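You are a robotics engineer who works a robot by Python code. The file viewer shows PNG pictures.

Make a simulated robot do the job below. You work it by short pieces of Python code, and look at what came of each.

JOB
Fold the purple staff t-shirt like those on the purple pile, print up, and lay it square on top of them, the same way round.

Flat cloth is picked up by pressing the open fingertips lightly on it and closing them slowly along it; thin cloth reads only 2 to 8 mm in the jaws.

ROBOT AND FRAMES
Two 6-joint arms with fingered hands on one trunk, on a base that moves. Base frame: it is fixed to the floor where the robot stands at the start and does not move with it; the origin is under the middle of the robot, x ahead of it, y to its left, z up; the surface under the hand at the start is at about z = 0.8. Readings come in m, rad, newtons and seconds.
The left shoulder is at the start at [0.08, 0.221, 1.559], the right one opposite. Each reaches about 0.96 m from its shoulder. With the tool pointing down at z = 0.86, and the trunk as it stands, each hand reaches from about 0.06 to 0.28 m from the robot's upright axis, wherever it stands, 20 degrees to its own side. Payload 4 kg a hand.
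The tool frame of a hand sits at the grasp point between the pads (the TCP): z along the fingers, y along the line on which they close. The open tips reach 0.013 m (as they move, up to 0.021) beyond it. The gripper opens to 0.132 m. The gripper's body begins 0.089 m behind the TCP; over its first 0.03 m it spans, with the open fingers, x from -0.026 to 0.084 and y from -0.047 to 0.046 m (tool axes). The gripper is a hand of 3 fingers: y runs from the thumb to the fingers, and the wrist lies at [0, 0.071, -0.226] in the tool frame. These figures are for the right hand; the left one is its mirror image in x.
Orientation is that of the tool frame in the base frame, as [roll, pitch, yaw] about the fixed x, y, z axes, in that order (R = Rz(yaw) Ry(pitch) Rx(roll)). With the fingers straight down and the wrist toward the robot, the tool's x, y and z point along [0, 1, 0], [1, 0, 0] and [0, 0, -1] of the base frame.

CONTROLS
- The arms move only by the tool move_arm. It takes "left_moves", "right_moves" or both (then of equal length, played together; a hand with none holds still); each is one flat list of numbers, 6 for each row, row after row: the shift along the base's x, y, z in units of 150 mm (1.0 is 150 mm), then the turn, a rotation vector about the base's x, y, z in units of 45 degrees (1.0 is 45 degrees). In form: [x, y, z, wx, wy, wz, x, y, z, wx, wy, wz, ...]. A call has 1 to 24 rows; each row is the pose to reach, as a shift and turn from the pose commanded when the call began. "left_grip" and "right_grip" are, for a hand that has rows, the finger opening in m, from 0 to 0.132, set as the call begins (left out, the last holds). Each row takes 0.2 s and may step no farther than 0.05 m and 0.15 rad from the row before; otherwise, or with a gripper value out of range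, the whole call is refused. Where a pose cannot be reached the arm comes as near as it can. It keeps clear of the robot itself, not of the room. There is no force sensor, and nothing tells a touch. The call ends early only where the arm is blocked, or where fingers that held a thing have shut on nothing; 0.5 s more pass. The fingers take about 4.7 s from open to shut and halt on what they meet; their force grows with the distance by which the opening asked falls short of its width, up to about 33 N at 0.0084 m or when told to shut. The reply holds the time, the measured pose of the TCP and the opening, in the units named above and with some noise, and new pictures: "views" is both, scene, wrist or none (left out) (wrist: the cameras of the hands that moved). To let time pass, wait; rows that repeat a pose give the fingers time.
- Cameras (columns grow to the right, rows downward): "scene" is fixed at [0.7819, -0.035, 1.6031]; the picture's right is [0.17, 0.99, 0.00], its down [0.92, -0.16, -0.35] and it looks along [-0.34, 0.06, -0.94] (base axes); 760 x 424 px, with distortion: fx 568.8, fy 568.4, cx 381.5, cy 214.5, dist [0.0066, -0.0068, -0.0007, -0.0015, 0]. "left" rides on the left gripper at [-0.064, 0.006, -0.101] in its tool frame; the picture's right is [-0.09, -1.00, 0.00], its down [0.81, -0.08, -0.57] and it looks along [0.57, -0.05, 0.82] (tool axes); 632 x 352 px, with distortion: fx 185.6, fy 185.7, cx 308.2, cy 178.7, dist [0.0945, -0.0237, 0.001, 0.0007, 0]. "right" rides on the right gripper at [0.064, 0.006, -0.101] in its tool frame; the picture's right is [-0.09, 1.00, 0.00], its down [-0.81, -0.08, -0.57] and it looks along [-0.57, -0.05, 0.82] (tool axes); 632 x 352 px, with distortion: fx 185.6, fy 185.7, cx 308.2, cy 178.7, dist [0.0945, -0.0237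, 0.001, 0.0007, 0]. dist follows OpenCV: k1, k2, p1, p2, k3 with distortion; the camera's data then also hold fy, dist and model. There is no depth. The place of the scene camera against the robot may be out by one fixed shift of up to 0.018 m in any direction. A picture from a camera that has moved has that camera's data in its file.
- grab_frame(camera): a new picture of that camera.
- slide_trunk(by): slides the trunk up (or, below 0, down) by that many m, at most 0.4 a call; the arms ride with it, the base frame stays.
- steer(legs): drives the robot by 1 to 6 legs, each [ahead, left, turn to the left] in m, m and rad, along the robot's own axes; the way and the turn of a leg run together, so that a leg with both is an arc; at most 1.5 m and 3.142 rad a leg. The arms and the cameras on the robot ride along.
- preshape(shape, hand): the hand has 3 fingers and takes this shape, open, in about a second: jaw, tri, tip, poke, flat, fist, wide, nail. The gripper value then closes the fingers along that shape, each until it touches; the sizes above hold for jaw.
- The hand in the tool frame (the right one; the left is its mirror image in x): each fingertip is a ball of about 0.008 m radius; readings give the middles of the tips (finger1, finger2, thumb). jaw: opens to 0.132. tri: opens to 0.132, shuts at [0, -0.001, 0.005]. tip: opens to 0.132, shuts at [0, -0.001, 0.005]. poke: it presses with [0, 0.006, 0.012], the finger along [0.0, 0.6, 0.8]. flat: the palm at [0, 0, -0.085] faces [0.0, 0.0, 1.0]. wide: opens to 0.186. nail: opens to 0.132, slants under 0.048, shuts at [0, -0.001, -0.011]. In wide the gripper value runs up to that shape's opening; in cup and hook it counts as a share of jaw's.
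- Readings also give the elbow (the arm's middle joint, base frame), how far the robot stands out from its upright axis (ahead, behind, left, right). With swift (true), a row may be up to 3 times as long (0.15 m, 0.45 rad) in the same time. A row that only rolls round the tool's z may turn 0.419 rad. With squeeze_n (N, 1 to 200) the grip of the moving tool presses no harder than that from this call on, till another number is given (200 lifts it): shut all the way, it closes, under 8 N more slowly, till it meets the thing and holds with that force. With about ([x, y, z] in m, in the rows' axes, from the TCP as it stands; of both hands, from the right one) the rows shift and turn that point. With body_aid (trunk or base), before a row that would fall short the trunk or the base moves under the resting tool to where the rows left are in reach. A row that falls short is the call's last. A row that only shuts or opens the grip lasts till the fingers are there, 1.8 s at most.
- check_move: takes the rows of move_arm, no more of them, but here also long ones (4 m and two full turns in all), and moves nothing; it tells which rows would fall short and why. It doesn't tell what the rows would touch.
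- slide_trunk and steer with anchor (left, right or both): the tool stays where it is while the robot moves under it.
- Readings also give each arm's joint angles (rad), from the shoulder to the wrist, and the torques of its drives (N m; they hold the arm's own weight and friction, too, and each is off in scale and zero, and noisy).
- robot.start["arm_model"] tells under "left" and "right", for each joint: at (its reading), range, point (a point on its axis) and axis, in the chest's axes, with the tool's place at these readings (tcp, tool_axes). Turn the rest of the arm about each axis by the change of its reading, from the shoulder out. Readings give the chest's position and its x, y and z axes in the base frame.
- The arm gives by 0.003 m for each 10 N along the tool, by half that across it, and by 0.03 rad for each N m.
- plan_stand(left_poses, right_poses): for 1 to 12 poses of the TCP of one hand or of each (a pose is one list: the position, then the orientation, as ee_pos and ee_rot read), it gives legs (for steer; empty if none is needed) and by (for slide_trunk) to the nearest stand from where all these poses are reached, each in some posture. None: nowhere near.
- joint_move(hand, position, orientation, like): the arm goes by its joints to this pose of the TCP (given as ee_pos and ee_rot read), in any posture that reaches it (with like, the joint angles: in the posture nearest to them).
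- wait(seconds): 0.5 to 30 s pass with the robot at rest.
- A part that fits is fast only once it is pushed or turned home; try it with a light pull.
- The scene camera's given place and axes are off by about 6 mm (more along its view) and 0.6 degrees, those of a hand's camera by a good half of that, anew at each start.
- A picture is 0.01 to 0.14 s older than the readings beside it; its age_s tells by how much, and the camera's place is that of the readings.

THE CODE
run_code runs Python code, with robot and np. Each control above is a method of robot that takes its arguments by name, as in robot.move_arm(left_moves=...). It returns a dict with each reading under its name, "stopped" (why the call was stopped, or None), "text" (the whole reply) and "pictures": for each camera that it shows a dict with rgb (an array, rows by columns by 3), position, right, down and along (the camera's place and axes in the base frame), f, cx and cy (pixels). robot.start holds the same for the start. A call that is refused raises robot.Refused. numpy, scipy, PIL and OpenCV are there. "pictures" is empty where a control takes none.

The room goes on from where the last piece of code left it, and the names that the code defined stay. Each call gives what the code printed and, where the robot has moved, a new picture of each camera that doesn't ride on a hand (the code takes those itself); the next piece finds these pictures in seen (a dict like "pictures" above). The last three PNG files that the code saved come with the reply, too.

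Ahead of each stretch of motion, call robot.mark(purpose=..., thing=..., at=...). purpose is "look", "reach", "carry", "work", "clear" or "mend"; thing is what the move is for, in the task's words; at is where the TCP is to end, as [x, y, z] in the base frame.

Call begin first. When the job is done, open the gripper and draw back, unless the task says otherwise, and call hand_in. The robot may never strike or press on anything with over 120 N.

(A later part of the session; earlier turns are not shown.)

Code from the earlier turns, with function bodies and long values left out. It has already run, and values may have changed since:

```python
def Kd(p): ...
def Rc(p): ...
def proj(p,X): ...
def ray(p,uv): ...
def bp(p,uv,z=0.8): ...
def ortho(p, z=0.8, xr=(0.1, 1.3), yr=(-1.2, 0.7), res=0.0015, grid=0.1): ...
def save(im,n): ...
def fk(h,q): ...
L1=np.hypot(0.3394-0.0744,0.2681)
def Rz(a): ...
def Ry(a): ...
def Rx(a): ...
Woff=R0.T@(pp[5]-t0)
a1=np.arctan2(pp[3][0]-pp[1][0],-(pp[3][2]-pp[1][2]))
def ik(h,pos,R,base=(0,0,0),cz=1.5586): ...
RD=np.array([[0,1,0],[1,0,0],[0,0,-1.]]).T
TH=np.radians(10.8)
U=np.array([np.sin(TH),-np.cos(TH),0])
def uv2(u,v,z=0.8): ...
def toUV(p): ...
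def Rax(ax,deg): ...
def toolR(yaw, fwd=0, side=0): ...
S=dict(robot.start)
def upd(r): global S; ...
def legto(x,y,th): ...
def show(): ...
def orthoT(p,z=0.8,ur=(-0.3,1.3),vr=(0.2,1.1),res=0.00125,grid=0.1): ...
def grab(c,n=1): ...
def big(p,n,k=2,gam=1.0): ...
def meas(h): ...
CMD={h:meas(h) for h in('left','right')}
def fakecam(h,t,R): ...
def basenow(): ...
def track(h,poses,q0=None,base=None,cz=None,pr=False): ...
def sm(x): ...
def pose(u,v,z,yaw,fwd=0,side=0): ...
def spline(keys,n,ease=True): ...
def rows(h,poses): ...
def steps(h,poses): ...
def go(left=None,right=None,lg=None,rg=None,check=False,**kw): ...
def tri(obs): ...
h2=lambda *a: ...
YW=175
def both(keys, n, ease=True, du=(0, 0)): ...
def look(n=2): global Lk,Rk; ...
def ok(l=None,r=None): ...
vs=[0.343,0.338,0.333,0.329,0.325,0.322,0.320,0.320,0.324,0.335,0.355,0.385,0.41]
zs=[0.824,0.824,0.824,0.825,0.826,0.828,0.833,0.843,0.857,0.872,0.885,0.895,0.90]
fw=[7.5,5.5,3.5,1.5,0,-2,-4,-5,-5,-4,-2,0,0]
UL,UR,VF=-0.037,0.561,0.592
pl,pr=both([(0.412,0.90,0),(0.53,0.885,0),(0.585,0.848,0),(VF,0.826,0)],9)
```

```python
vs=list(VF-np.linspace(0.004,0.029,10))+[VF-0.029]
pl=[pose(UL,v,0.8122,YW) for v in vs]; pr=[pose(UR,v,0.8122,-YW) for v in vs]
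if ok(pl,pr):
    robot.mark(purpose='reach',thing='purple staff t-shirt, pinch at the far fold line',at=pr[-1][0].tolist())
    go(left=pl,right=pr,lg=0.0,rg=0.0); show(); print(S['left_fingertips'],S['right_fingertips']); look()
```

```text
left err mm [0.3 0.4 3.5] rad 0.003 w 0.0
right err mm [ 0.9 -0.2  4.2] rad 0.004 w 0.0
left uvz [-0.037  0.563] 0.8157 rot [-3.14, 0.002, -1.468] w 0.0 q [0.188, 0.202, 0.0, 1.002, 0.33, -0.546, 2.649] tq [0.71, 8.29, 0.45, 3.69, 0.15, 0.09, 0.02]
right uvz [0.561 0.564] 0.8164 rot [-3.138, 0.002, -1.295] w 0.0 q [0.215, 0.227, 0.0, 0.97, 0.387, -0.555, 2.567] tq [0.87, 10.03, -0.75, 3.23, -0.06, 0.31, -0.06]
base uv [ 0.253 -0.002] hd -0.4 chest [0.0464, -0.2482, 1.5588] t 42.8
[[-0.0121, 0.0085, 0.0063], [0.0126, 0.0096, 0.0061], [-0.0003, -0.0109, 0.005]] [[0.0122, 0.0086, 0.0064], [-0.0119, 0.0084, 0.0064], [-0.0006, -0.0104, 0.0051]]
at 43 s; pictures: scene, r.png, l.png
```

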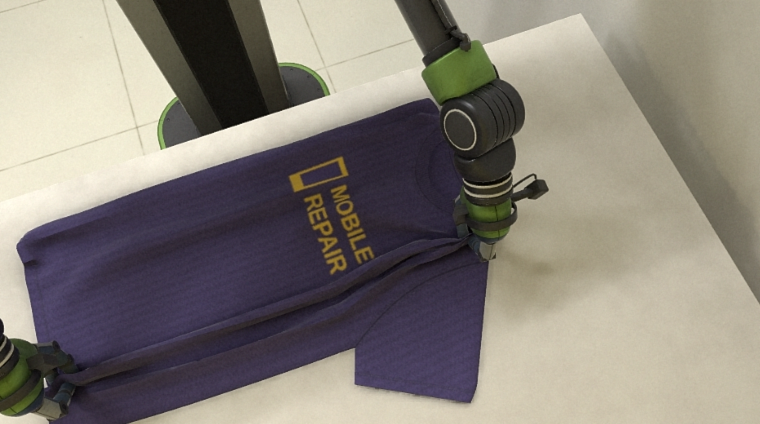

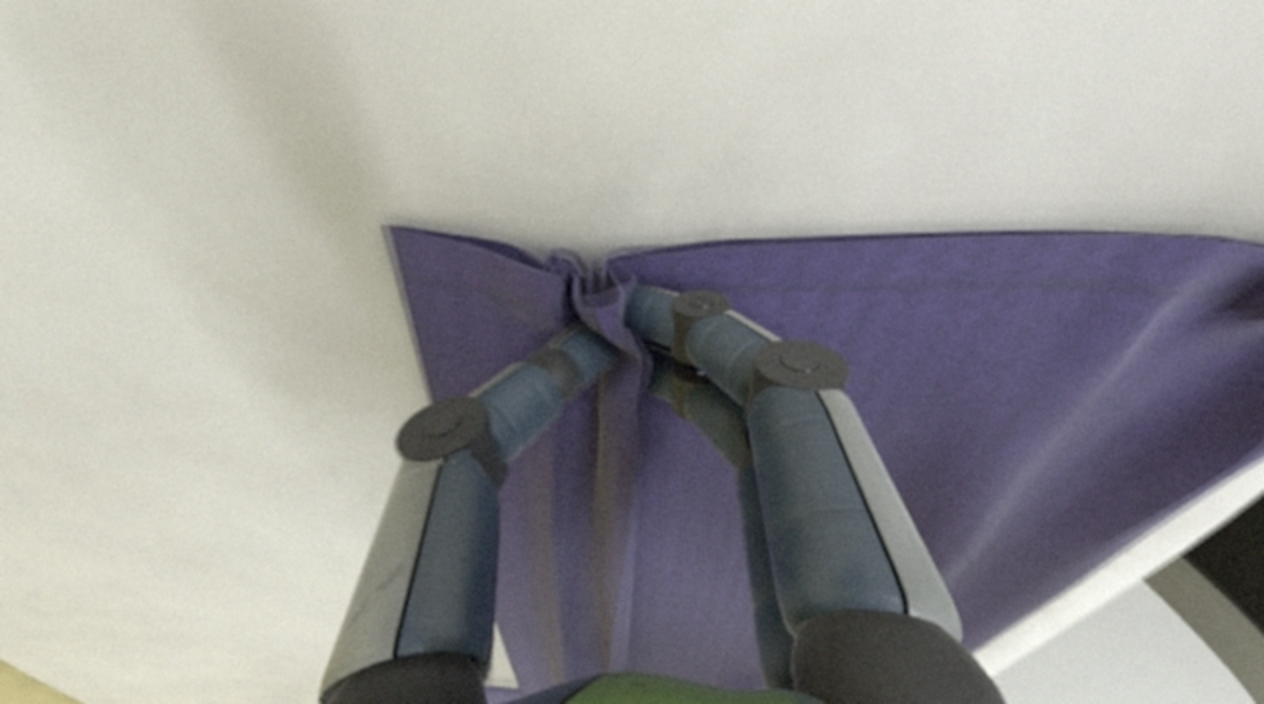

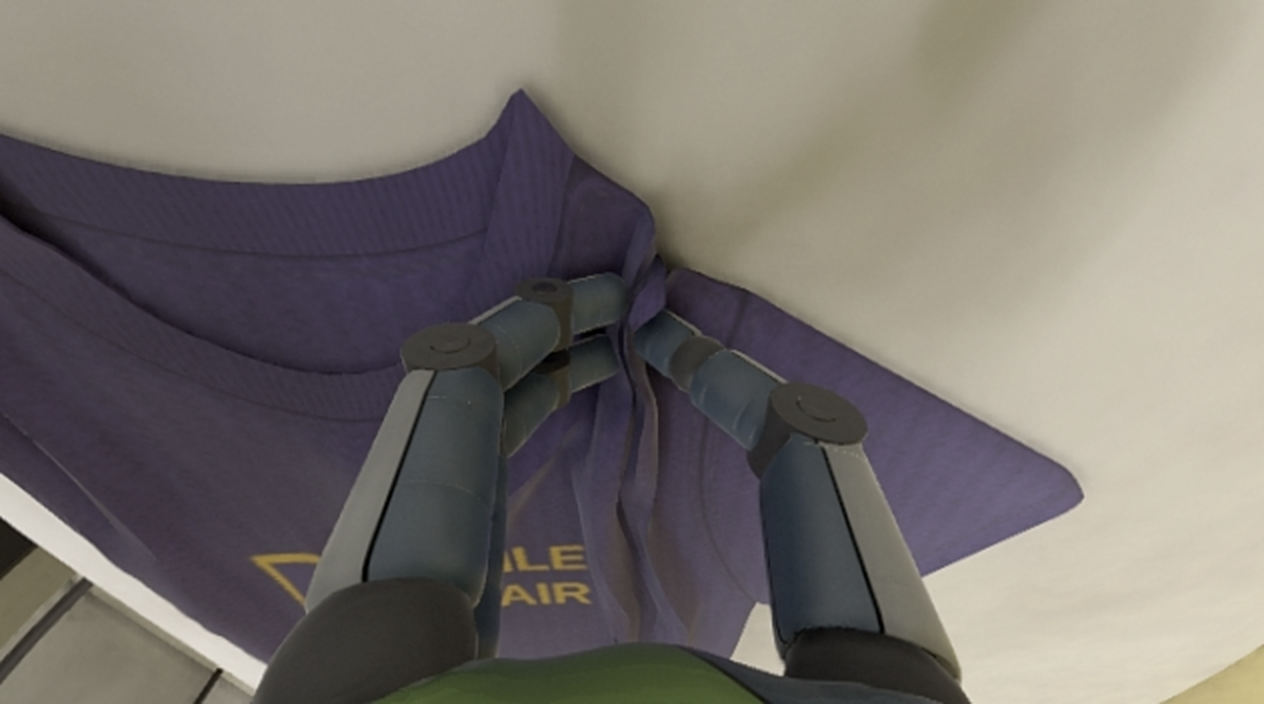

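```python
pl,pr=both([(0.563,0.8122,0),(0.560,0.84,0),(0.538,0.90,0)],7,du=(0,0.002))
if ok(pl,pr):
    robot.mark(purpose='work',thing='purple staff t-shirt, fold the far side under',at=uv2(UR,0.565,0.824).tolist())
    go(left=pl,right=pr); show(); print(S['left_fingertips'],S['right_fingertips']); look()
```

```text
margins 0.25 0.3 steps [0.015 0.   ] [0.015 0.   ]
left err mm [ 0.3 -0.4 -0.6] rad 0.002 w 0.0016
right err mm [-0.2  0.2 -0.8] rad 0.004 w 0.0
left uvz [-0.038  0.538] 0.8994 rot [-3.141, 0.0, -1.468] w 0.0016 q [0.204, 0.04, 0.0, 1.466, 0.243, -0.843, 2.759] tq [1.22, 8.64, 0.33, 7.43, -0.07, 0.23, 0.0]
right uvz [0.563 0.538] 0.8992 rot [-3.142, 0.003, -1.293] w 0.0 q [0.234, 0.061, 0.0, 1.442, 0.284, -0.852, 2.697] tq [1.44, 11.36, -0.72, 7.25, -0.09, 0.4, -0.04]
base uv [ 0.253 -0.002] hd -0.3 chest [0.0498, -0.2476, 1.5586] t 45.3
[[-0.0124, 0.008, 0.0049], [0.0126, 0.0094, 0.004], [-0.0002, -0.0088, 0.0042]] [[0.0121, 0.0078, 0.0035], [-0.0115, 0.008, 0.0036], [-0.0005, -0.006, 0.0029]]
at 46 s; pictures: scene, r.png, l.png
```

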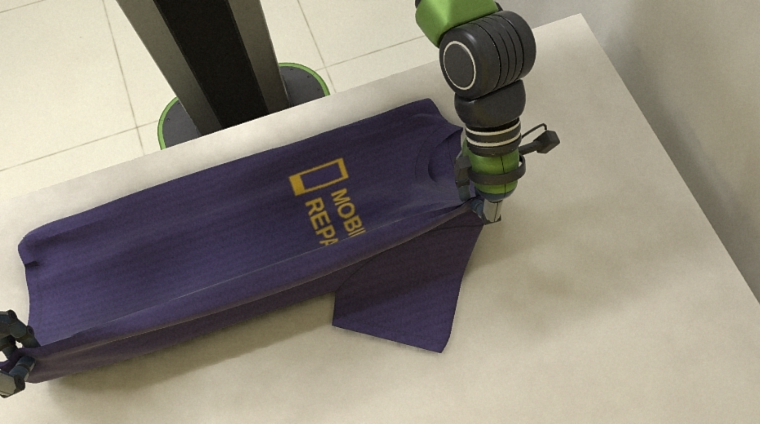

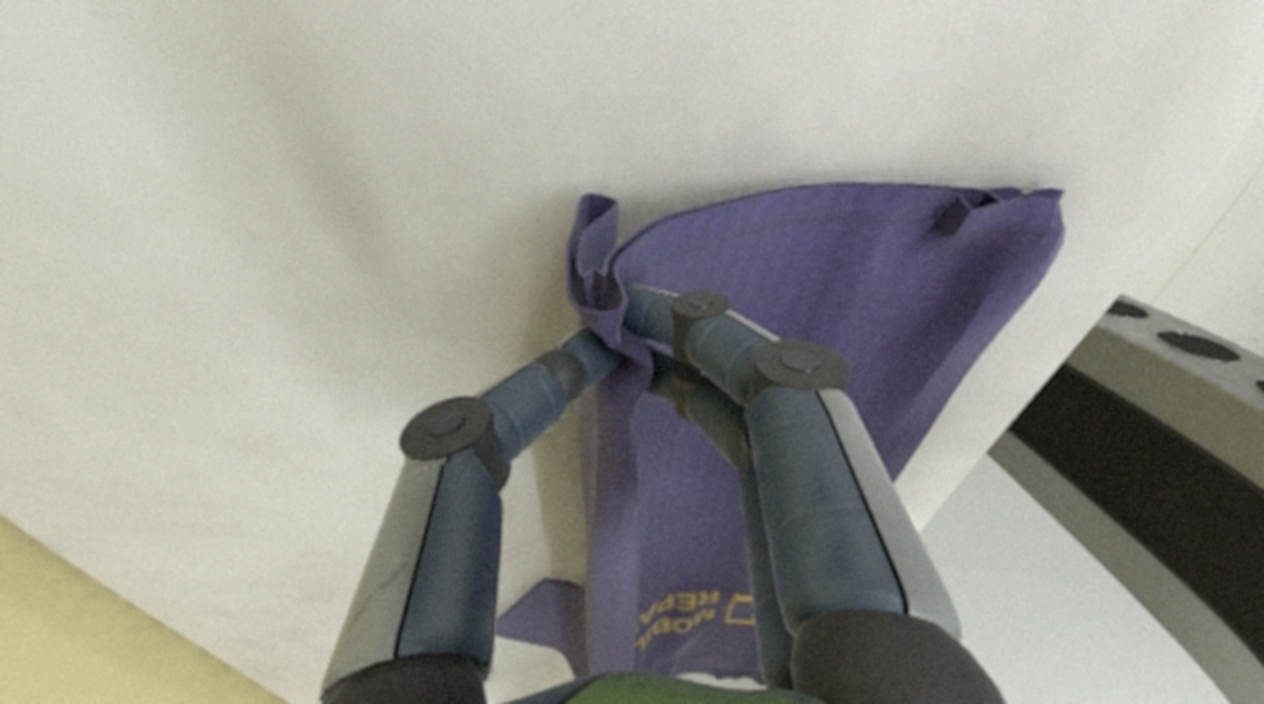

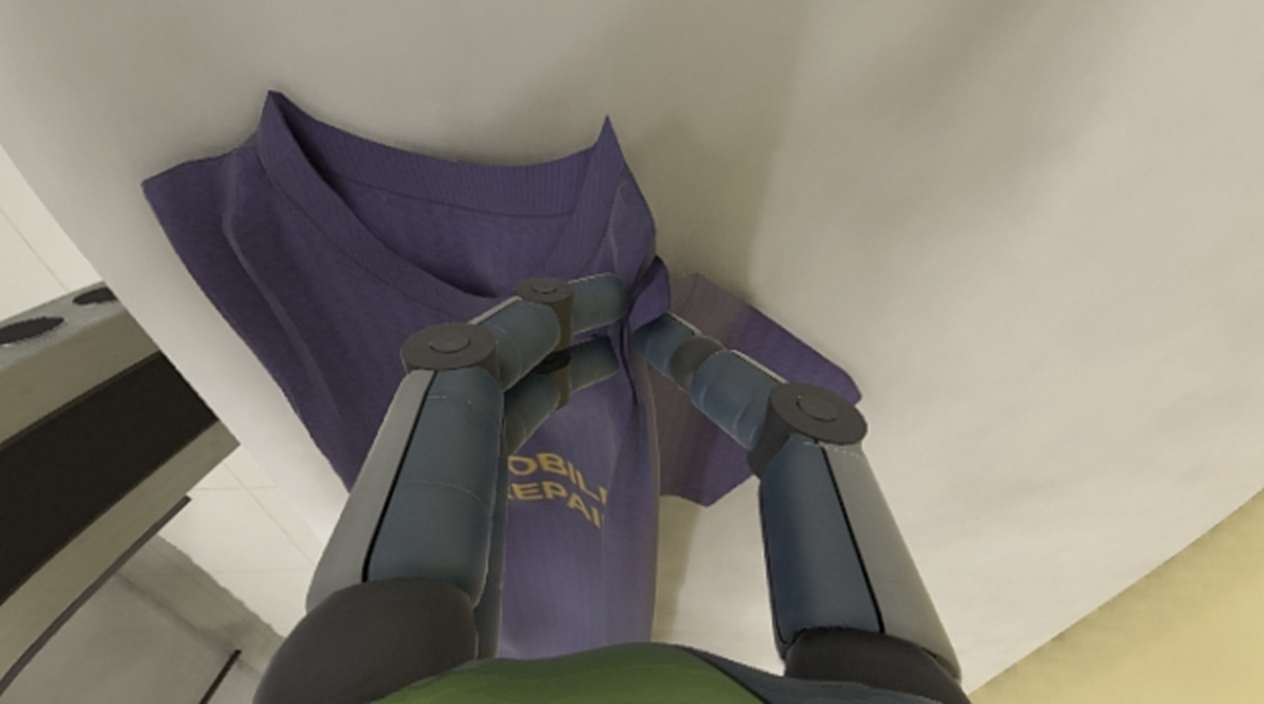

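```python
pl,pr=both([(0.538,0.90,0),(0.495,0.978,0),(0.43,1.028,-2),(0.362,1.046,-5)],14,du=(0.002,0.004))
if ok(pl,pr):
    go(left=pl,right=pr); show(); look()
    SC=grab('scene',2); big(SC,'s.png',gam=0.75)
```

```text
margins 0.2 0.26 steps [0.021 0.012] [0.021 0.012]
left err mm [ 0.2 -0.2 -0.2] rad 0.007 w 0.0016
right err mm [-0.2  0.2 -0.3] rad 0.008 w 0.0
left uvz [-0.041  0.362] 1.0458 rot [3.061, -0.009, -1.469] w 0.0016 q [0.342, -0.347, 0.0, 2.272, 0.25, -1.36, 2.742] tq [1.13, 2.32, 0.49, 7.15, -0.07, 0.21, -0.09]
right uvz [0.565 0.362] 1.0457 rot [3.061, 0.012, -1.296] w 0.0 q [0.393, -0.319, 0.0, 2.251, 0.288, -1.384, 2.686] tq [1.68, 3.58, -0.8, 7.48, -0.16, 0.31, -0.13]
base uv [ 0.253 -0.002] hd -0.3 chest [0.0473, -0.2481, 1.5586] t 49.1
at 51 s; pictures: scene, r.png, l.png, s.png
```

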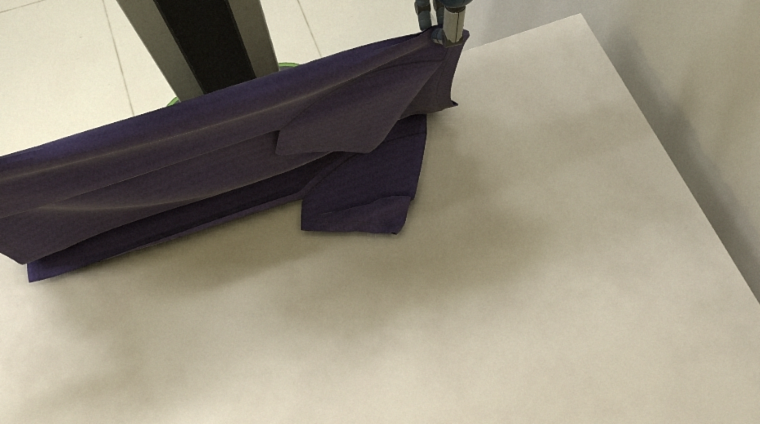

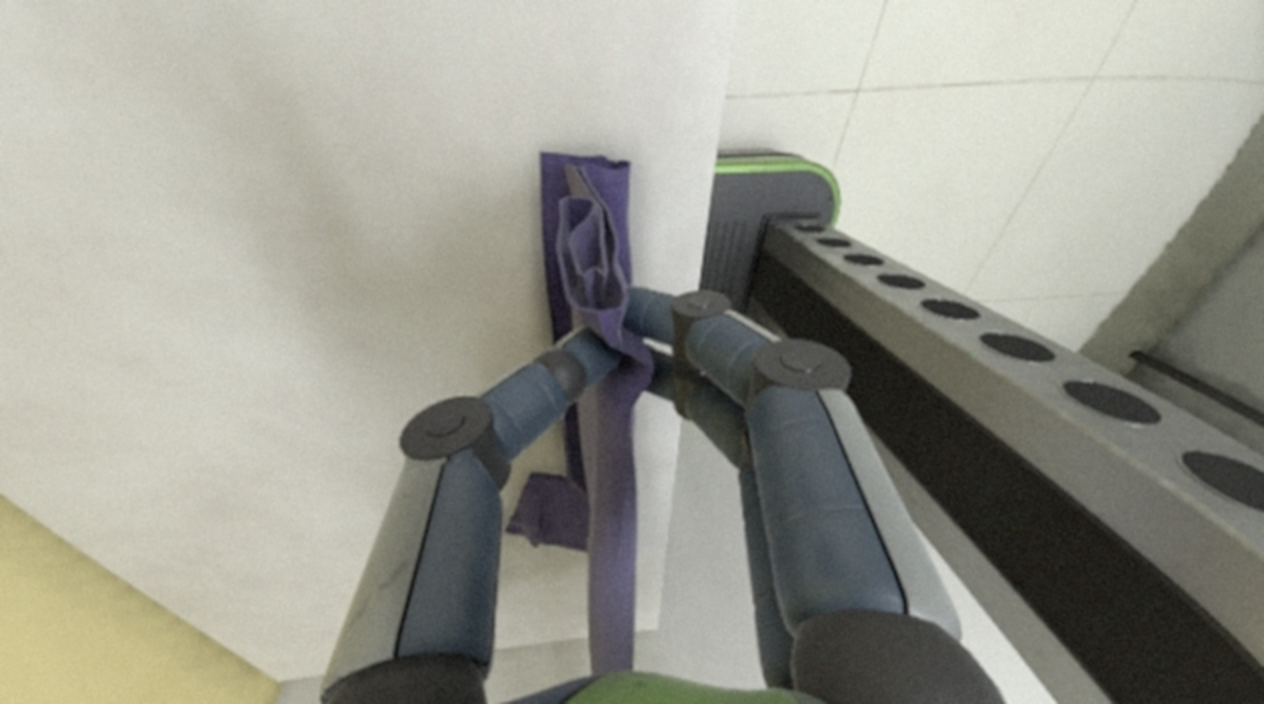

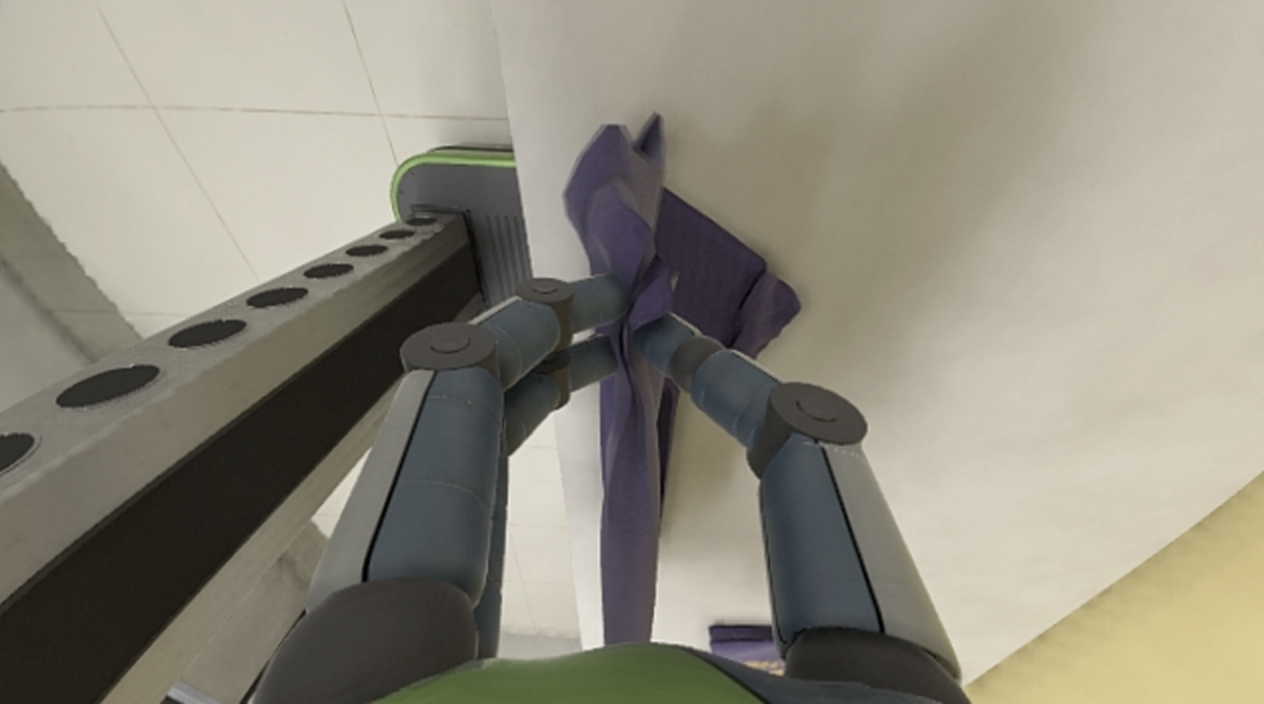

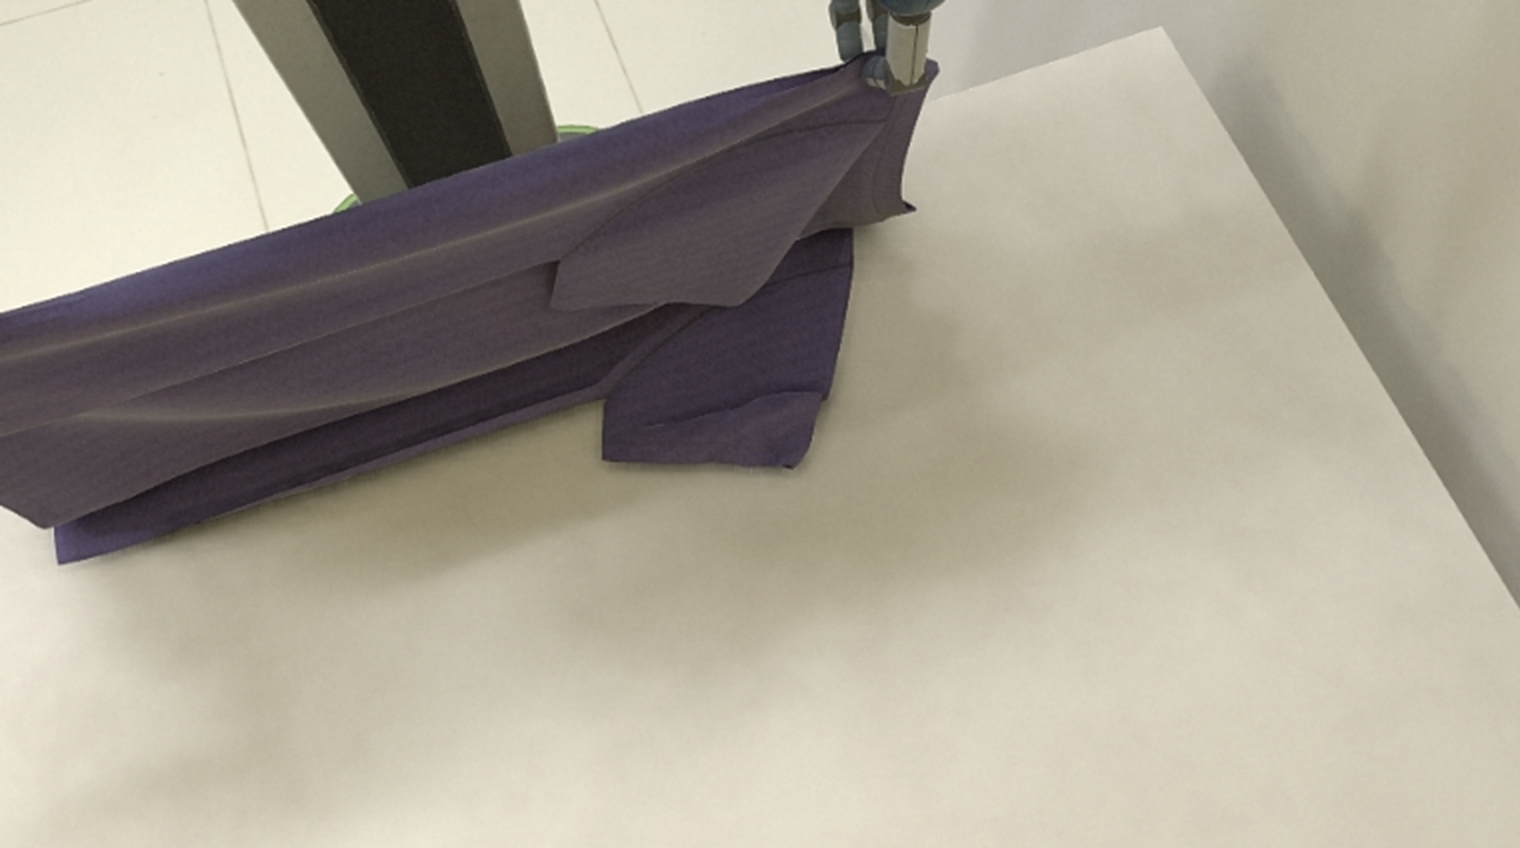

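```python
for z in (0.805,0.82,0.84,0.86): print(z,toUV(bp(SC,[h2(740,305),h2(553,305),h2(50,527),h2(660,303)],z)).round(3).tolist())
save(orthoT(SC,0.804,(-0.2,0.7),(0.1,0.7),0.0007,0.05),'os.png')
```

```text
0.805 [[0.058, 0.379], [0.194, 0.328], [0.586, 0.373], [0.116, 0.356]]
0.82 [[0.06, 0.386], [0.194, 0.336], [0.579, 0.38], [0.117, 0.363]]
0.84 [[0.063, 0.396], [0.194, 0.347], [0.568, 0.39], [0.118, 0.373]]
0.86 [[0.066, 0.405], [0.193, 0.358], [0.558, 0.4], [0.12, 0.384]]
at 51 s; pictures: os.png
```

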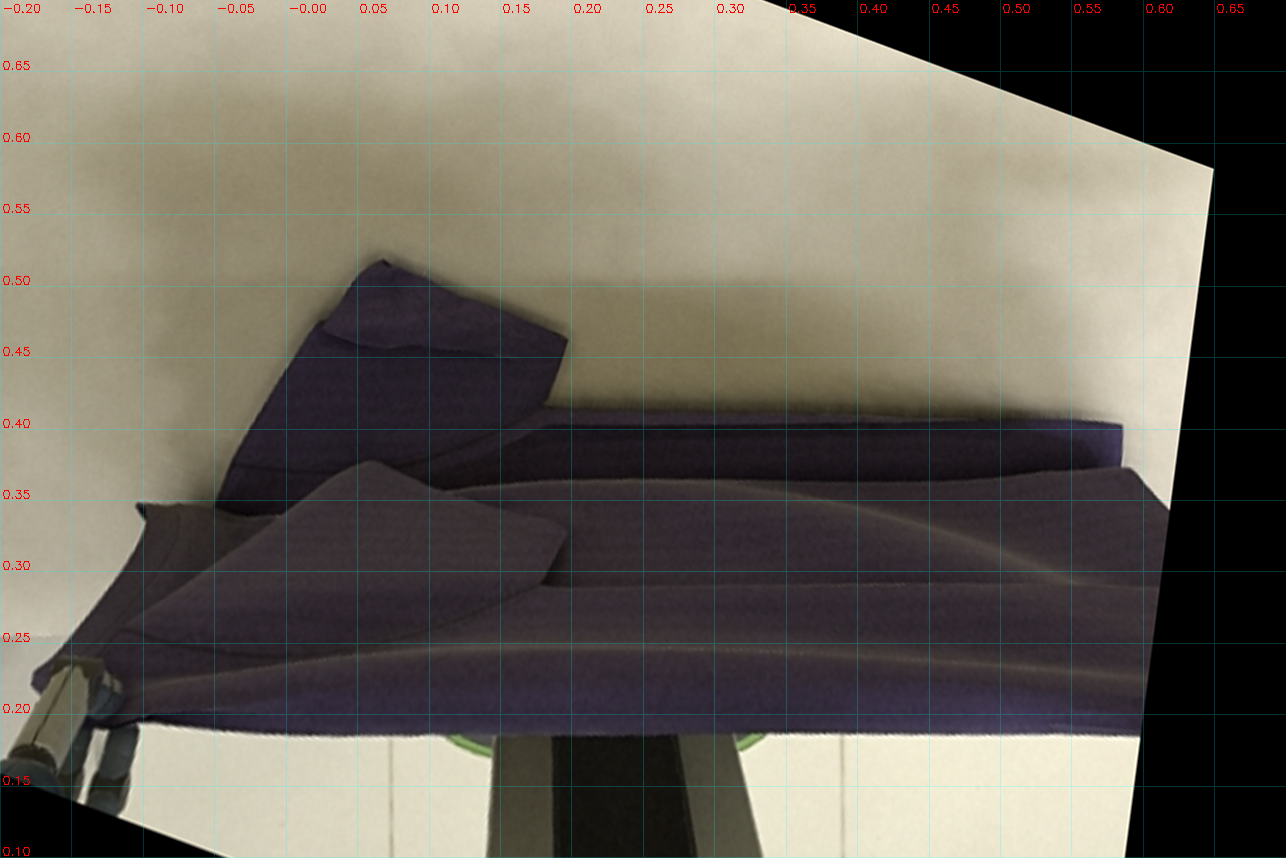

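```python
pl,pr=both([(0.362,1.046,-5),(0.388,1.022,-5),(0.482,0.905,-7),(0.543,0.842,-9),(0.565,0.826,-10)],18,du=(0.004,0.004))
if ok(pl,pr):
    go(left=pl,right=pr); show(); look()
    SC=grab('scene',2); save(orthoT(SC,0.806,(-0.2,0.7),(0.2,0.8),0.0007,0.05),'os.png')
```

```text
margins 0.22 0.28 steps [0.02  0.008] [0.02  0.008]
left err mm [-0.2 -0.6 -0.6] rad 0.003 w 0.0016
right err mm [-0.8  0.4 -0.4] rad 0.008 w 0.0
left uvz [-0.04   0.565] 0.8254 rot [2.969, -0.012, -1.468] w 0.0016 q [0.18, 0.305, 0.0, 0.922, 0.208, -0.726, 2.768] tq [0.94, 11.73, 0.38, 5.64, 0.02, 0.24, -0.05]
right uvz [0.564 0.564] 0.8256 rot [2.974, 0.019, -1.293] w 0.0 q [0.204, 0.326, 0.0, 0.888, 0.253, -0.724, 2.697] tq [1.38, 15.33, -0.7, 6.25, -0.11, 0.37, -0.11]
base uv [ 0.253 -0.002] hd -0.3 chest [0.0498, -0.2476, 1.5586] t 55.1
at 55 s; pictures: scene, r.png, l.png, os.png
```

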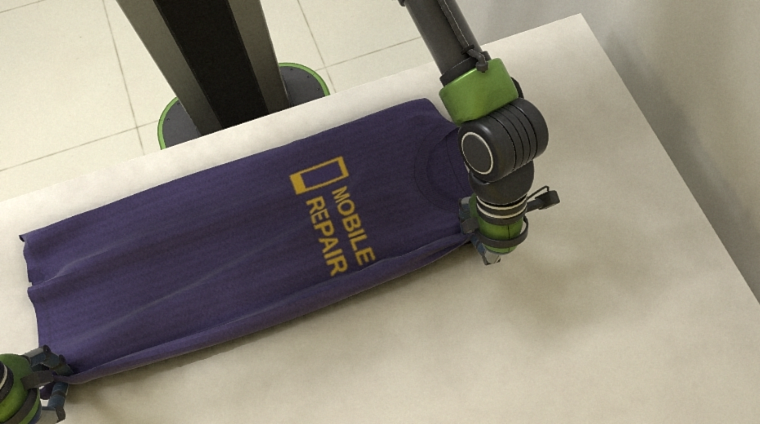

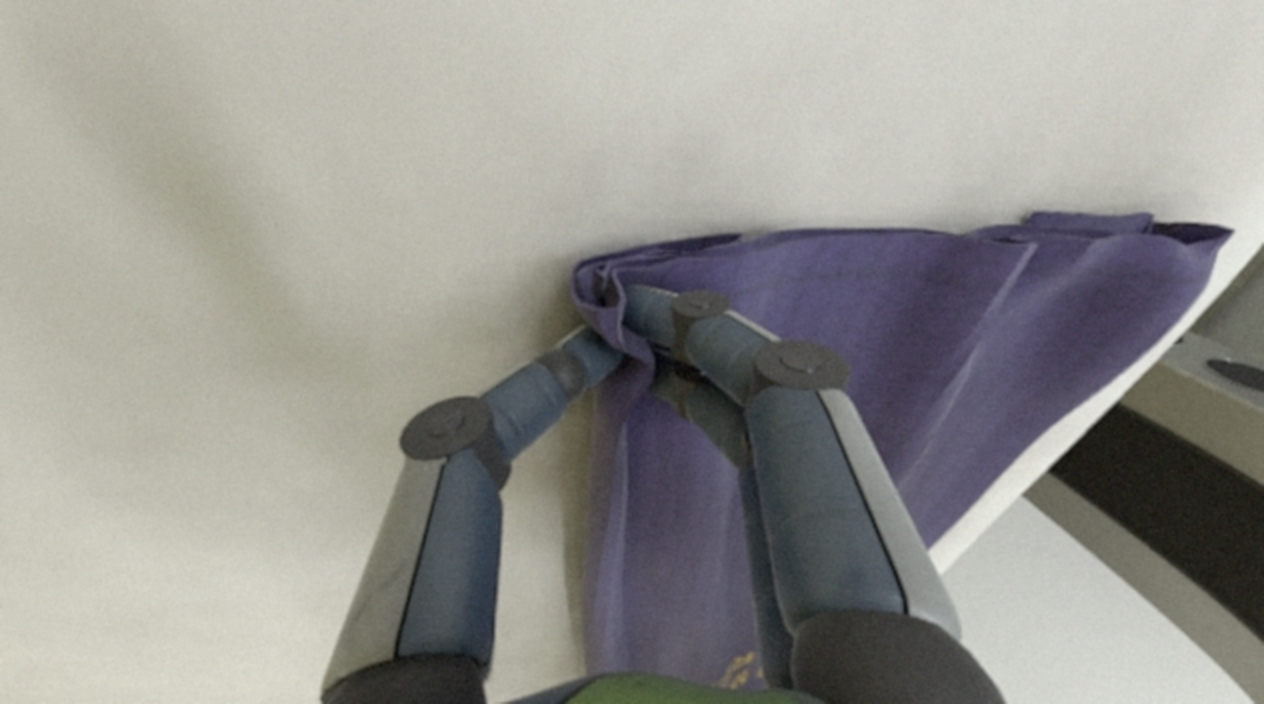

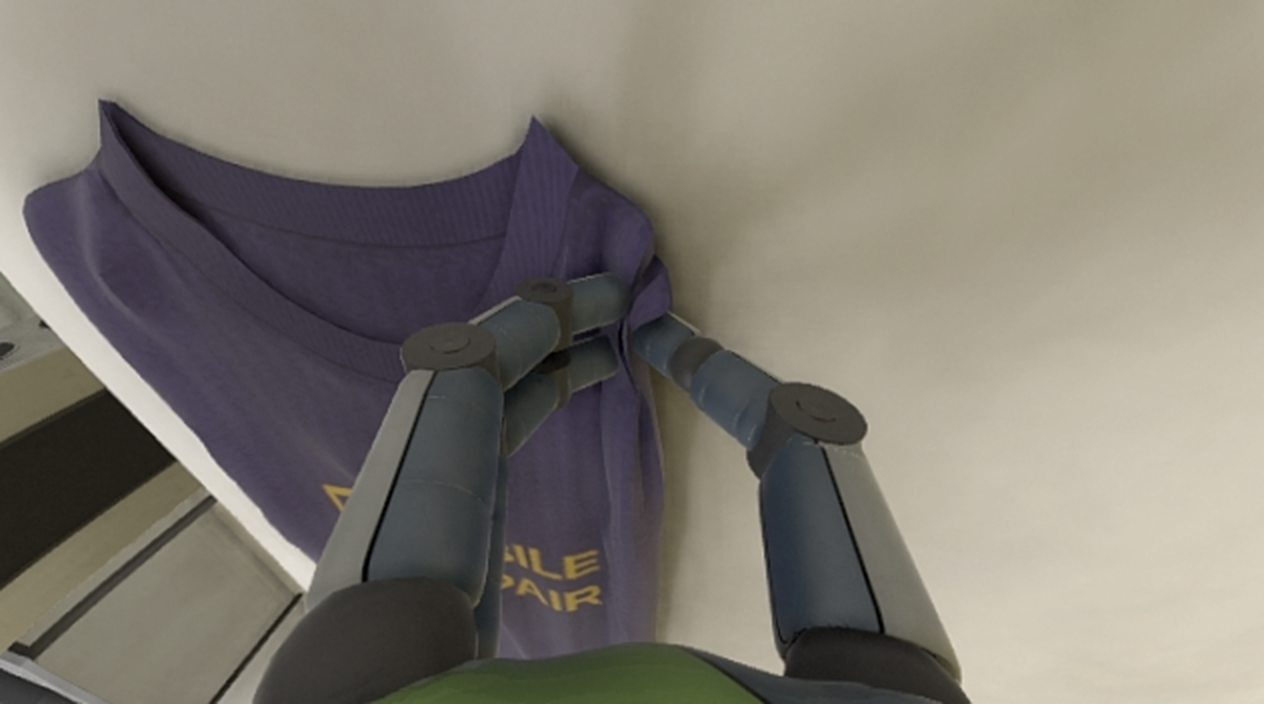

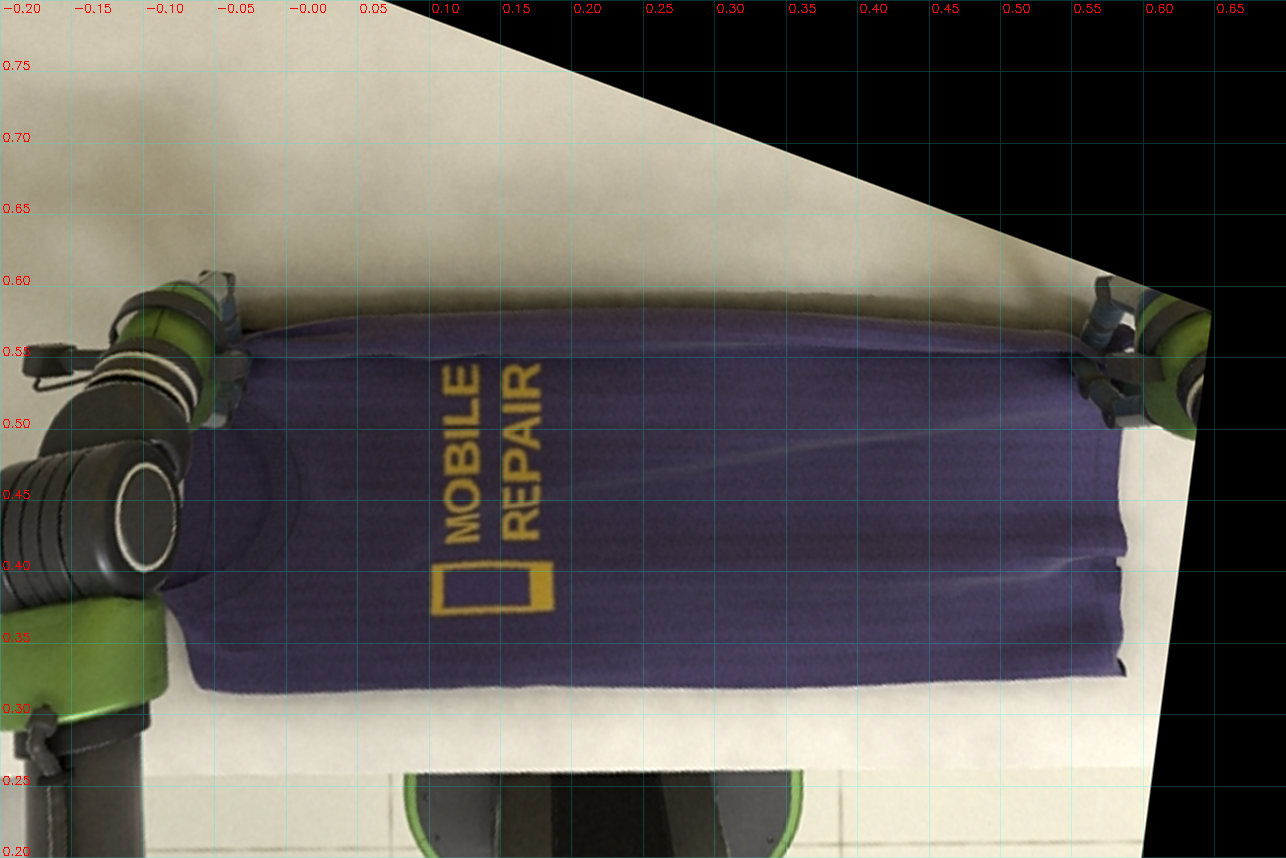

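```python
HW=0.108
def pair(u,v,z,psi,t,hw=None):
    hw=hw or HW
    R=Rz(TH+np.radians(psi))@Ry(-np.radians(t))@RD; l=Rz(TH+np.radians(psi))@np.array([0,1,0.]); c=uv2(u,v,z)
    return (c+hw*l,R),(c-hw*l,R)
def mkbase(u,v,h): b=uv2(u,v); return (b[0],b[1],TH+np.radians(h))
def segd(a,b,c,d):
    s=np.linspace(0,1,12)[:,None]; A=a+(b-a)*s; B=c+(d-c)*s
    return np.linalg.norm(A[:,None]-B[None],axis=2).min()
def evalpair(pp_,base,cz):
    ms=[];G={};Q={}
    for h,(t,R) in zip(('left','right'),pp_):
        so=[s for s in ik(h,t,R,base,cz) if s[1] is None or abs(s[1][4])<1.75]
        if not so: return -1,0,None
        m,q=so[0]
        if q is None: return m-0.2,0,None
        mg=min(m,q[3]-0.35)
        ms.append(mg); tc,Rt,pts=fk(h,q); G[h]=(pts[1],pts[3],pts[5],tc-0.09*Rt[:,2]); Q[h]=q
    a,b=G['left'],G['right']
    d=min(segd(a[i],a[i+1],b[j],b[j+1]) for i in range(3) for j in range(3))
    return min(ms),d,Q
res=[]
for h in (0,10,20,30,40):
  for ub in np.arange(0.25,0.62,0.05):
    for cz in (1.58,1.54,1.5,1.46,1.42):
        vb=0.0 if h<=10 else -0.015
        m,d,Q=evalpair(pair(0.255,0.458,0.815,90,0),mkbase(ub,vb,h),cz)
        if m>0.05: res.append((round(m,2),round(d,3),h,round(ub,2),cz))
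for r_ in sorted(res,key=lambda r:-min(r[0],(r[1]-0.12)*6))[:20]: print(r_)
print('lay')
a=np.array([np.cos(np.radians(14.3)),np.sin(np.radians(14.3))]); F=np.array([0.7635,0.6615]); res=[]
for h in (-10,-20,-30,-40,-50,-60):
  for ub in np.arange(0.45,0.9,0.05):
    for cz in (1.55,1.45,1.35):
        B=mkbase(ub,-0.015,h); w=[]
        for s,z,ts in((0.03,0.85,(20,30,40,50)),(0.19,1.0,(30,40,50,60)),(0.35,1.17,(40,50,60,70,80))):
            c=F+s*a
            w.append(max([(*evalpair(pair(c[0],c[1],z,-75.7,t),B,cz)[:2],t) for t in ts],key=lambda r:min(r[0],(r[1]-0.12)*6)))
        res.append((min(min(x[0],(x[1]-0.12)*6) for x in w),h,round(ub,2),cz,np.round(w,2).tolist()))
for r_ in sorted(res,key=lambda r:-r[0])[:15]: print(r_)
```

```text
(np.float64(0.23), np.float64(0.172), 40, np.float64(0.45), 1.5)
(np.float64(0.24), np.float64(0.158), 40, np.float64(0.3), 1.58)
(np.float64(0.25), np.float64(0.157), 30, np.float64(0.25), 1.58)
(np.float64(0.24), np.float64(0.157), 40, np.float64(0.4), 1.5)
(np.float64(0.37), np.float64(0.155), 40, np.float64(0.35), 1.54)
(np.float64(0.2), np.float64(0.171), 40, np.float64(0.4), 1.54)
(np.float64(0.19), np.float64(0.156), 30, np.float64(0.4), 1.46)
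(np.float64(0.4), np.float64(0.151), 30, np.float64(0.3), 1.54)
(np.float64(0.29), np.float64(0.151), 30, np.float64(0.35), 1.5)
(np.float64(0.24), np.float64(0.149), 20, np.float64(0.35), 1.46)
(np.float64(0.28), np.float64(0.148), 20, np.float64(0.25), 1.54)
(np.float64(0.16), np.float64(0.155), 20, np.float64(0.4), 1.42)
(np.float64(0.16), np.float64(0.176), 40, np.float64(0.5), 1.46)
(np.float64(0.18), np.float64(0.146), 10, np.float64(0.35), 1.42)
(np.float64(0.35), np.float64(0.146), 20, np.float64(0.3), 1.5)
(np.float64(0.15), np.float64(0.169), 30, np.float64(0.4), 1.5)
(np.float64(0.15), np.float64(0.163), 40, np.float64(0.45), 1.46)
(np.float64(0.23), np.float64(0.143), 40, np.float64(0.35), 1.5)
(np.float64(0.15), np.float64(0.142), 30, np.float64(0.35), 1.46)
(np.float64(0.27), np.float64(0.141), 10, np.float64(0.3), 1.46)
lay
(np.float64(0.036201110224205746), -40, np.float64(0.65), 1.35, [[0.17, 0.13, 20.0], [0.19, 0.15, 30.0], [0.27, 0.15, 80.0]])
(np.float64(0.002640377477335032), -30, np.float64(0.7), 1.35, [[0.24, 0.12, 20.0], [0.08, 0.14, 40.0], [0.01, 0.14, 80.0]])
(np.float64(-0.056905260271513936), -40, np.float64(0.7), 1.35, [[0.04, 0.11, 20.0], [0.12, 0.13, 40.0], [0.17, 0.15, 60.0]])
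(np.float64(-0.08948639585942517), -30, np.float64(0.75), 1.35, [[0.21, 0.11, 20.0], [0.06, 0.13, 30.0], [0.1, 0.14, 70.0]])
(np.float64(-0.11493280991047874), -20, np.float64(0.8), 1.35, [[0.31, 0.1, 20.0], [0.01, 0.12, 40.0], [0.07, 0.12, 80.0]])
(np.float64(-0.18055405533436092), -30, np.float64(0.8), 1.35, [[0.2, 0.09, 20.0], [0.08, 0.12, 30.0], [0.08, 0.13, 70.0]])
(np.float64(-0.20946910234749855), -20, np.float64(0.85), 1.35, [[0.31, 0.09, 20.0], [0.02, 0.11, 30.0], [0.04, 0.12, 80.0]])
(-0.72, -10, np.float64(0.8), 1.45, [[-0.65, 0.0, 30.0], [-0.65, 0.0, 40.0], [-0.71, 0.0, 80.0]])
(-0.72, -10, np.float64(0.8), 1.35, [[0.14, 0.1, 40.0], [0.01, 0.11, 60.0], [-0.66, 0.0, 70.0]])
(-0.72, -10, np.float64(0.85), 1.45, [[-0.7, 0.0, 20.0], [-0.66, 0.0, 30.0], [-0.7, 0.0, 60.0]])
(-0.72, -10, np.float64(0.85), 1.35, [[0.08, 0.09, 30.0], [-0.02, 0.1, 50.0], [-0.63, 0.0, 60.0]])
(-0.72, -20, np.float64(0.7), 1.35, [[0.21, 0.12, 30.0], [0.09, 0.13, 60.0], [-0.69, 0.0, 70.0]])
(-0.72, -20, np.float64(0.75), 1.45, [[-0.56, 0.0, 20.0], [-0.63, 0.0, 30.0], [-0.71, 0.0, 60.0]])
(-0.72, -20, np.float64(0.75), 1.35, [[0.14, 0.12, 20.0], [0.03, 0.12, 50.0], [-0.64, 0.0, 60.0]])
(-0.72, -20, np.float64(0.8), 1.45, [[-0.45, 0.0, 20.0], [0.07, 0.12, 50.0], [-0.67, 0.0, 50.0]])
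at 55 s; pictures: none, as the robot has not moved
```

```python
def handpose(h,u,v,z,psi,t,splay=0,tw=0,hw=None):
    # splay>0: wrist leans outward (away from the other hand); tw: twist about the vertical
    s=1 if h=='left' else -1; B=Rz(TH+np.radians(psi))
    R=B@Rz(np.radians(tw))@Ry(-np.radians(t))@Rx(-s*np.radians(splay))@RD
    return uv2(u,v,z)+s*(hw or HW)*B[:,1],R
t_,R_=handpose('left',0,0,0,0,0,20); print((R_@Woff)@(-U))
def armgeo(h,t,R,base,cz):
    so=[s for s in ik(h,t,R,base,cz) if s[1] is not None and abs(s[1][4])<1.8]
    if not so: return None
    m,q=so[0]; m=min(m,q[3]-0.35)
    s=1 if h=='left' else -1; yaw=s*q[0]; d=np.array([np.cos(yaw),np.sin(yaw),0]); Z=np.array([0,0,1.])
    sh=np.array([0.0784,s*0.2208,0]); th=q[1]+a1; el=sh+L1*(d*np.sin(th)-Z*np.cos(th))
    B=Rz(base[2]); tt=B.T@(t-np.array([base[0],base[1],cz])); RR=B.T@R; w=tt+RR@Woff
    pts=np.array([el,el*.75+w*.25,el*.5+w*.5,el*.25+w*.75,w,w*.5+.5*(tt-0.1*RR[:,2]),tt-0.1*RR[:,2]])
    rad=np.array([.07,.06,.045,.06,.07,.05,.05])
    return m,pts,rad,q
def clear(A,B): return (np.linalg.norm(A[1][:,None]-B[1][None],axis=2)-A[2][:,None]-B[2][None]).min()
def best(u,v,z,psi,base,cz,ts,sps=(0,),tws=(0,)):
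    C={}
    for h in('left','right'):
        C[h]=[]
        for t in ts:
            for sp in sps:
                for tw in tws:
                    g=armgeo(h,*handpose(h,u,v,z,psi,t,sp,tw),base,cz)
                    if g and g[0]>0: C[h].append((g,(t,sp,tw)))
    o=(-1,)
    for A,ka in C['left']:
        for B,kb in C['right']:
            m=min(A[0],B[0])
            if m<=o[0]: continue
            c=clear(A,B); sc=min(m,c*5)
            if sc>o[0]: o=(round(float(sc),2),round(float(m),2),round(float(c),3),ka,kb)
    return o
import time; t0_=time.time(); res=[]
for vb in (-0.015,0.03):
 for h in (-10,-20,-30,-40,-50):
  for ub in np.arange(0.6,0.9,0.05):
    for cz in (1.42,1.36,1.3):
        B=mkbase(ub,vb,h); w=[]
        for s,z,ts in((0.34,1.16,(0,20,40,60,80)),(0.03,0.85,(0,15,30,45)),(0.19,1.0,(0,20,40,60))):
            c=F+s*a; w.append(best(c[0],c[1],z,-75.7,B,cz,ts,(-12,0,12)))
            if w[-1][0]<0.05: break
        if len(w)==3: res.append((min(x[0] for x in w),vb,h,round(float(ub),2),cz,w))
for vb in (-0.015,0.03):
  for r_ in sorted([r for r in res if r[1]==vb],key=lambda r:-r[0])[:7]: print(r_)
print(time.time()-t0_)
```

```text
0.07718979641310152
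(0.31, -0.015, -50, 0.6, 1.36, [(0.37, 0.38, 0.074, (80, 0, 0), (80, 12, 0)), (0.31, 0.31, 0.062, (45, 12, 0), (30, 12, 0)), (0.38, 0.39, 0.077, (60, -12, 0), (40, 12, 0))])
(0.27, -0.015, -40, 0.6, 1.36, [(0.3, 0.3, 0.08, (80, -12, 0), (60, 12, 0)), (0.43, 0.43, 0.093, (45, -12, 0), (15, 12, 0)), (0.27, 0.39, 0.054, (60, 0, 0), (60, 12, 0))])
(0.27, -0.015, -40, 0.65, 1.42, [(0.35, 0.35, 0.075, (80, -12, 0), (60, 12, 0)), (0.27, 0.27, 0.111, (45, 0, 0), (15, 12, 0)), (0.38, 0.38, 0.102, (60, 0, 0), (40, 12, 0))])
(0.26, -0.015, -50, 0.6, 1.3, [(0.4, 0.43, 0.079, (80, 0, 0), (80, 12, 0)), (0.26, 0.26, 0.085, (45, -12, 0), (15, 12, 0)), (0.26, 0.26, 0.081, (60, -12, 0), (40, 12, 0))])
(0.25, -0.015, -40, 0.7, 1.36, [(0.28, 0.4, 0.056, (80, 0, 0), (80, 12, 0)), (0.39, 0.43, 0.077, (45, -12, 0), (15, 12, 0)), (0.25, 0.25, 0.064, (60, 0, 0), (40, 0, 0))])
(0.24, -0.015, -40, 0.65, 1.36, [(0.33, 0.33, 0.066, (80, 0, 0), (80, 12, 0)), (0.43, 0.44, 0.085, (45, -12, 0), (15, 12, 0)), (0.24, 0.24, 0.089, (60, 12, 0), (40, 0, 0))])
(0.24, -0.015, -40, 0.65, 1.3, [(0.35, 0.35, 0.071, (80, 0, 0), (80, 12, 0)), (0.28, 0.28, 0.083, (45, -12, 0), (15, 12, 0)), (0.24, 0.24, 0.048, (60, 0, 0), (60, 12, 0))])
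(0.36, 0.03, -50, 0.65, 1.42, [(0.37, 0.53, 0.073, (80, 12, 0), (80, 12, 0)), (0.37, 0.37, 0.082, (45, -12, 0), (15, 12, 0)), (0.36, 0.36, 0.072, (60, -12, 0), (40, 12, 0))])
(0.35, 0.03, -40, 0.6, 1.42, [(0.35, 0.35, 0.085, (80, 0, 0), (80, 12, 0)), (0.48, 0.48, 0.125, (45, 0, 0), (15, 12, 0)), (0.35, 0.39, 0.069, (60, 12, 0), (60, 12, 0))])
(0.35, 0.03, -50, 0.6, 1.42, [(0.41, 0.61, 0.081, (80, 0, 0), (80, 12, 0)), (0.35, 0.35, 0.123, (45, 12, 0), (15, 12, 0)), (0.37, 0.37, 0.122, (60, 12, 0), (40, 12, 0))])
(0.32, 0.03, -50, 0.7, 1.42, [(0.32, 0.32, 0.074, (80, 0, 0), (60, 0, 0)), (0.34, 0.34, 0.073, (45, -12, 0), (15, 12, 0)), (0.33, 0.36, 0.066, (60, -12, 0), (40, 12, 0))])
(0.29, 0.03, -40, 0.6, 1.36, [(0.4, 0.4, 0.087, (80, 0, 0), (80, 12, 0)), (0.32, 0.32, 0.08, (45, 0, 0), (30, 12, 0)), (0.29, 0.29, 0.069, (60, 12, 0), (60, 12, 0))])
(0.28, 0.03, -50, 0.6, 1.36, [(0.44, 0.44, 0.091, (80, 12, 0), (80, 12, 0)), (0.37, 0.37, 0.089, (45, -12, 0), (15, 12, 0)), (0.28, 0.28, 0.061, (60, 0, 0), (60, 12, 0))])
(0.27, 0.03, -40, 0.7, 1.42, [(0.32, 0.41, 0.065, (80, 12, 0), (80, 12, 0)), (0.5, 0.5, 0.103, (45, -12, 0), (0, 12, 0)), (0.27, 0.27, 0.069, (60, -12, 0), (40, 12, 0))])
1.1135449409484863
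at 55 s; pictures: none, as the robot has not moved
```

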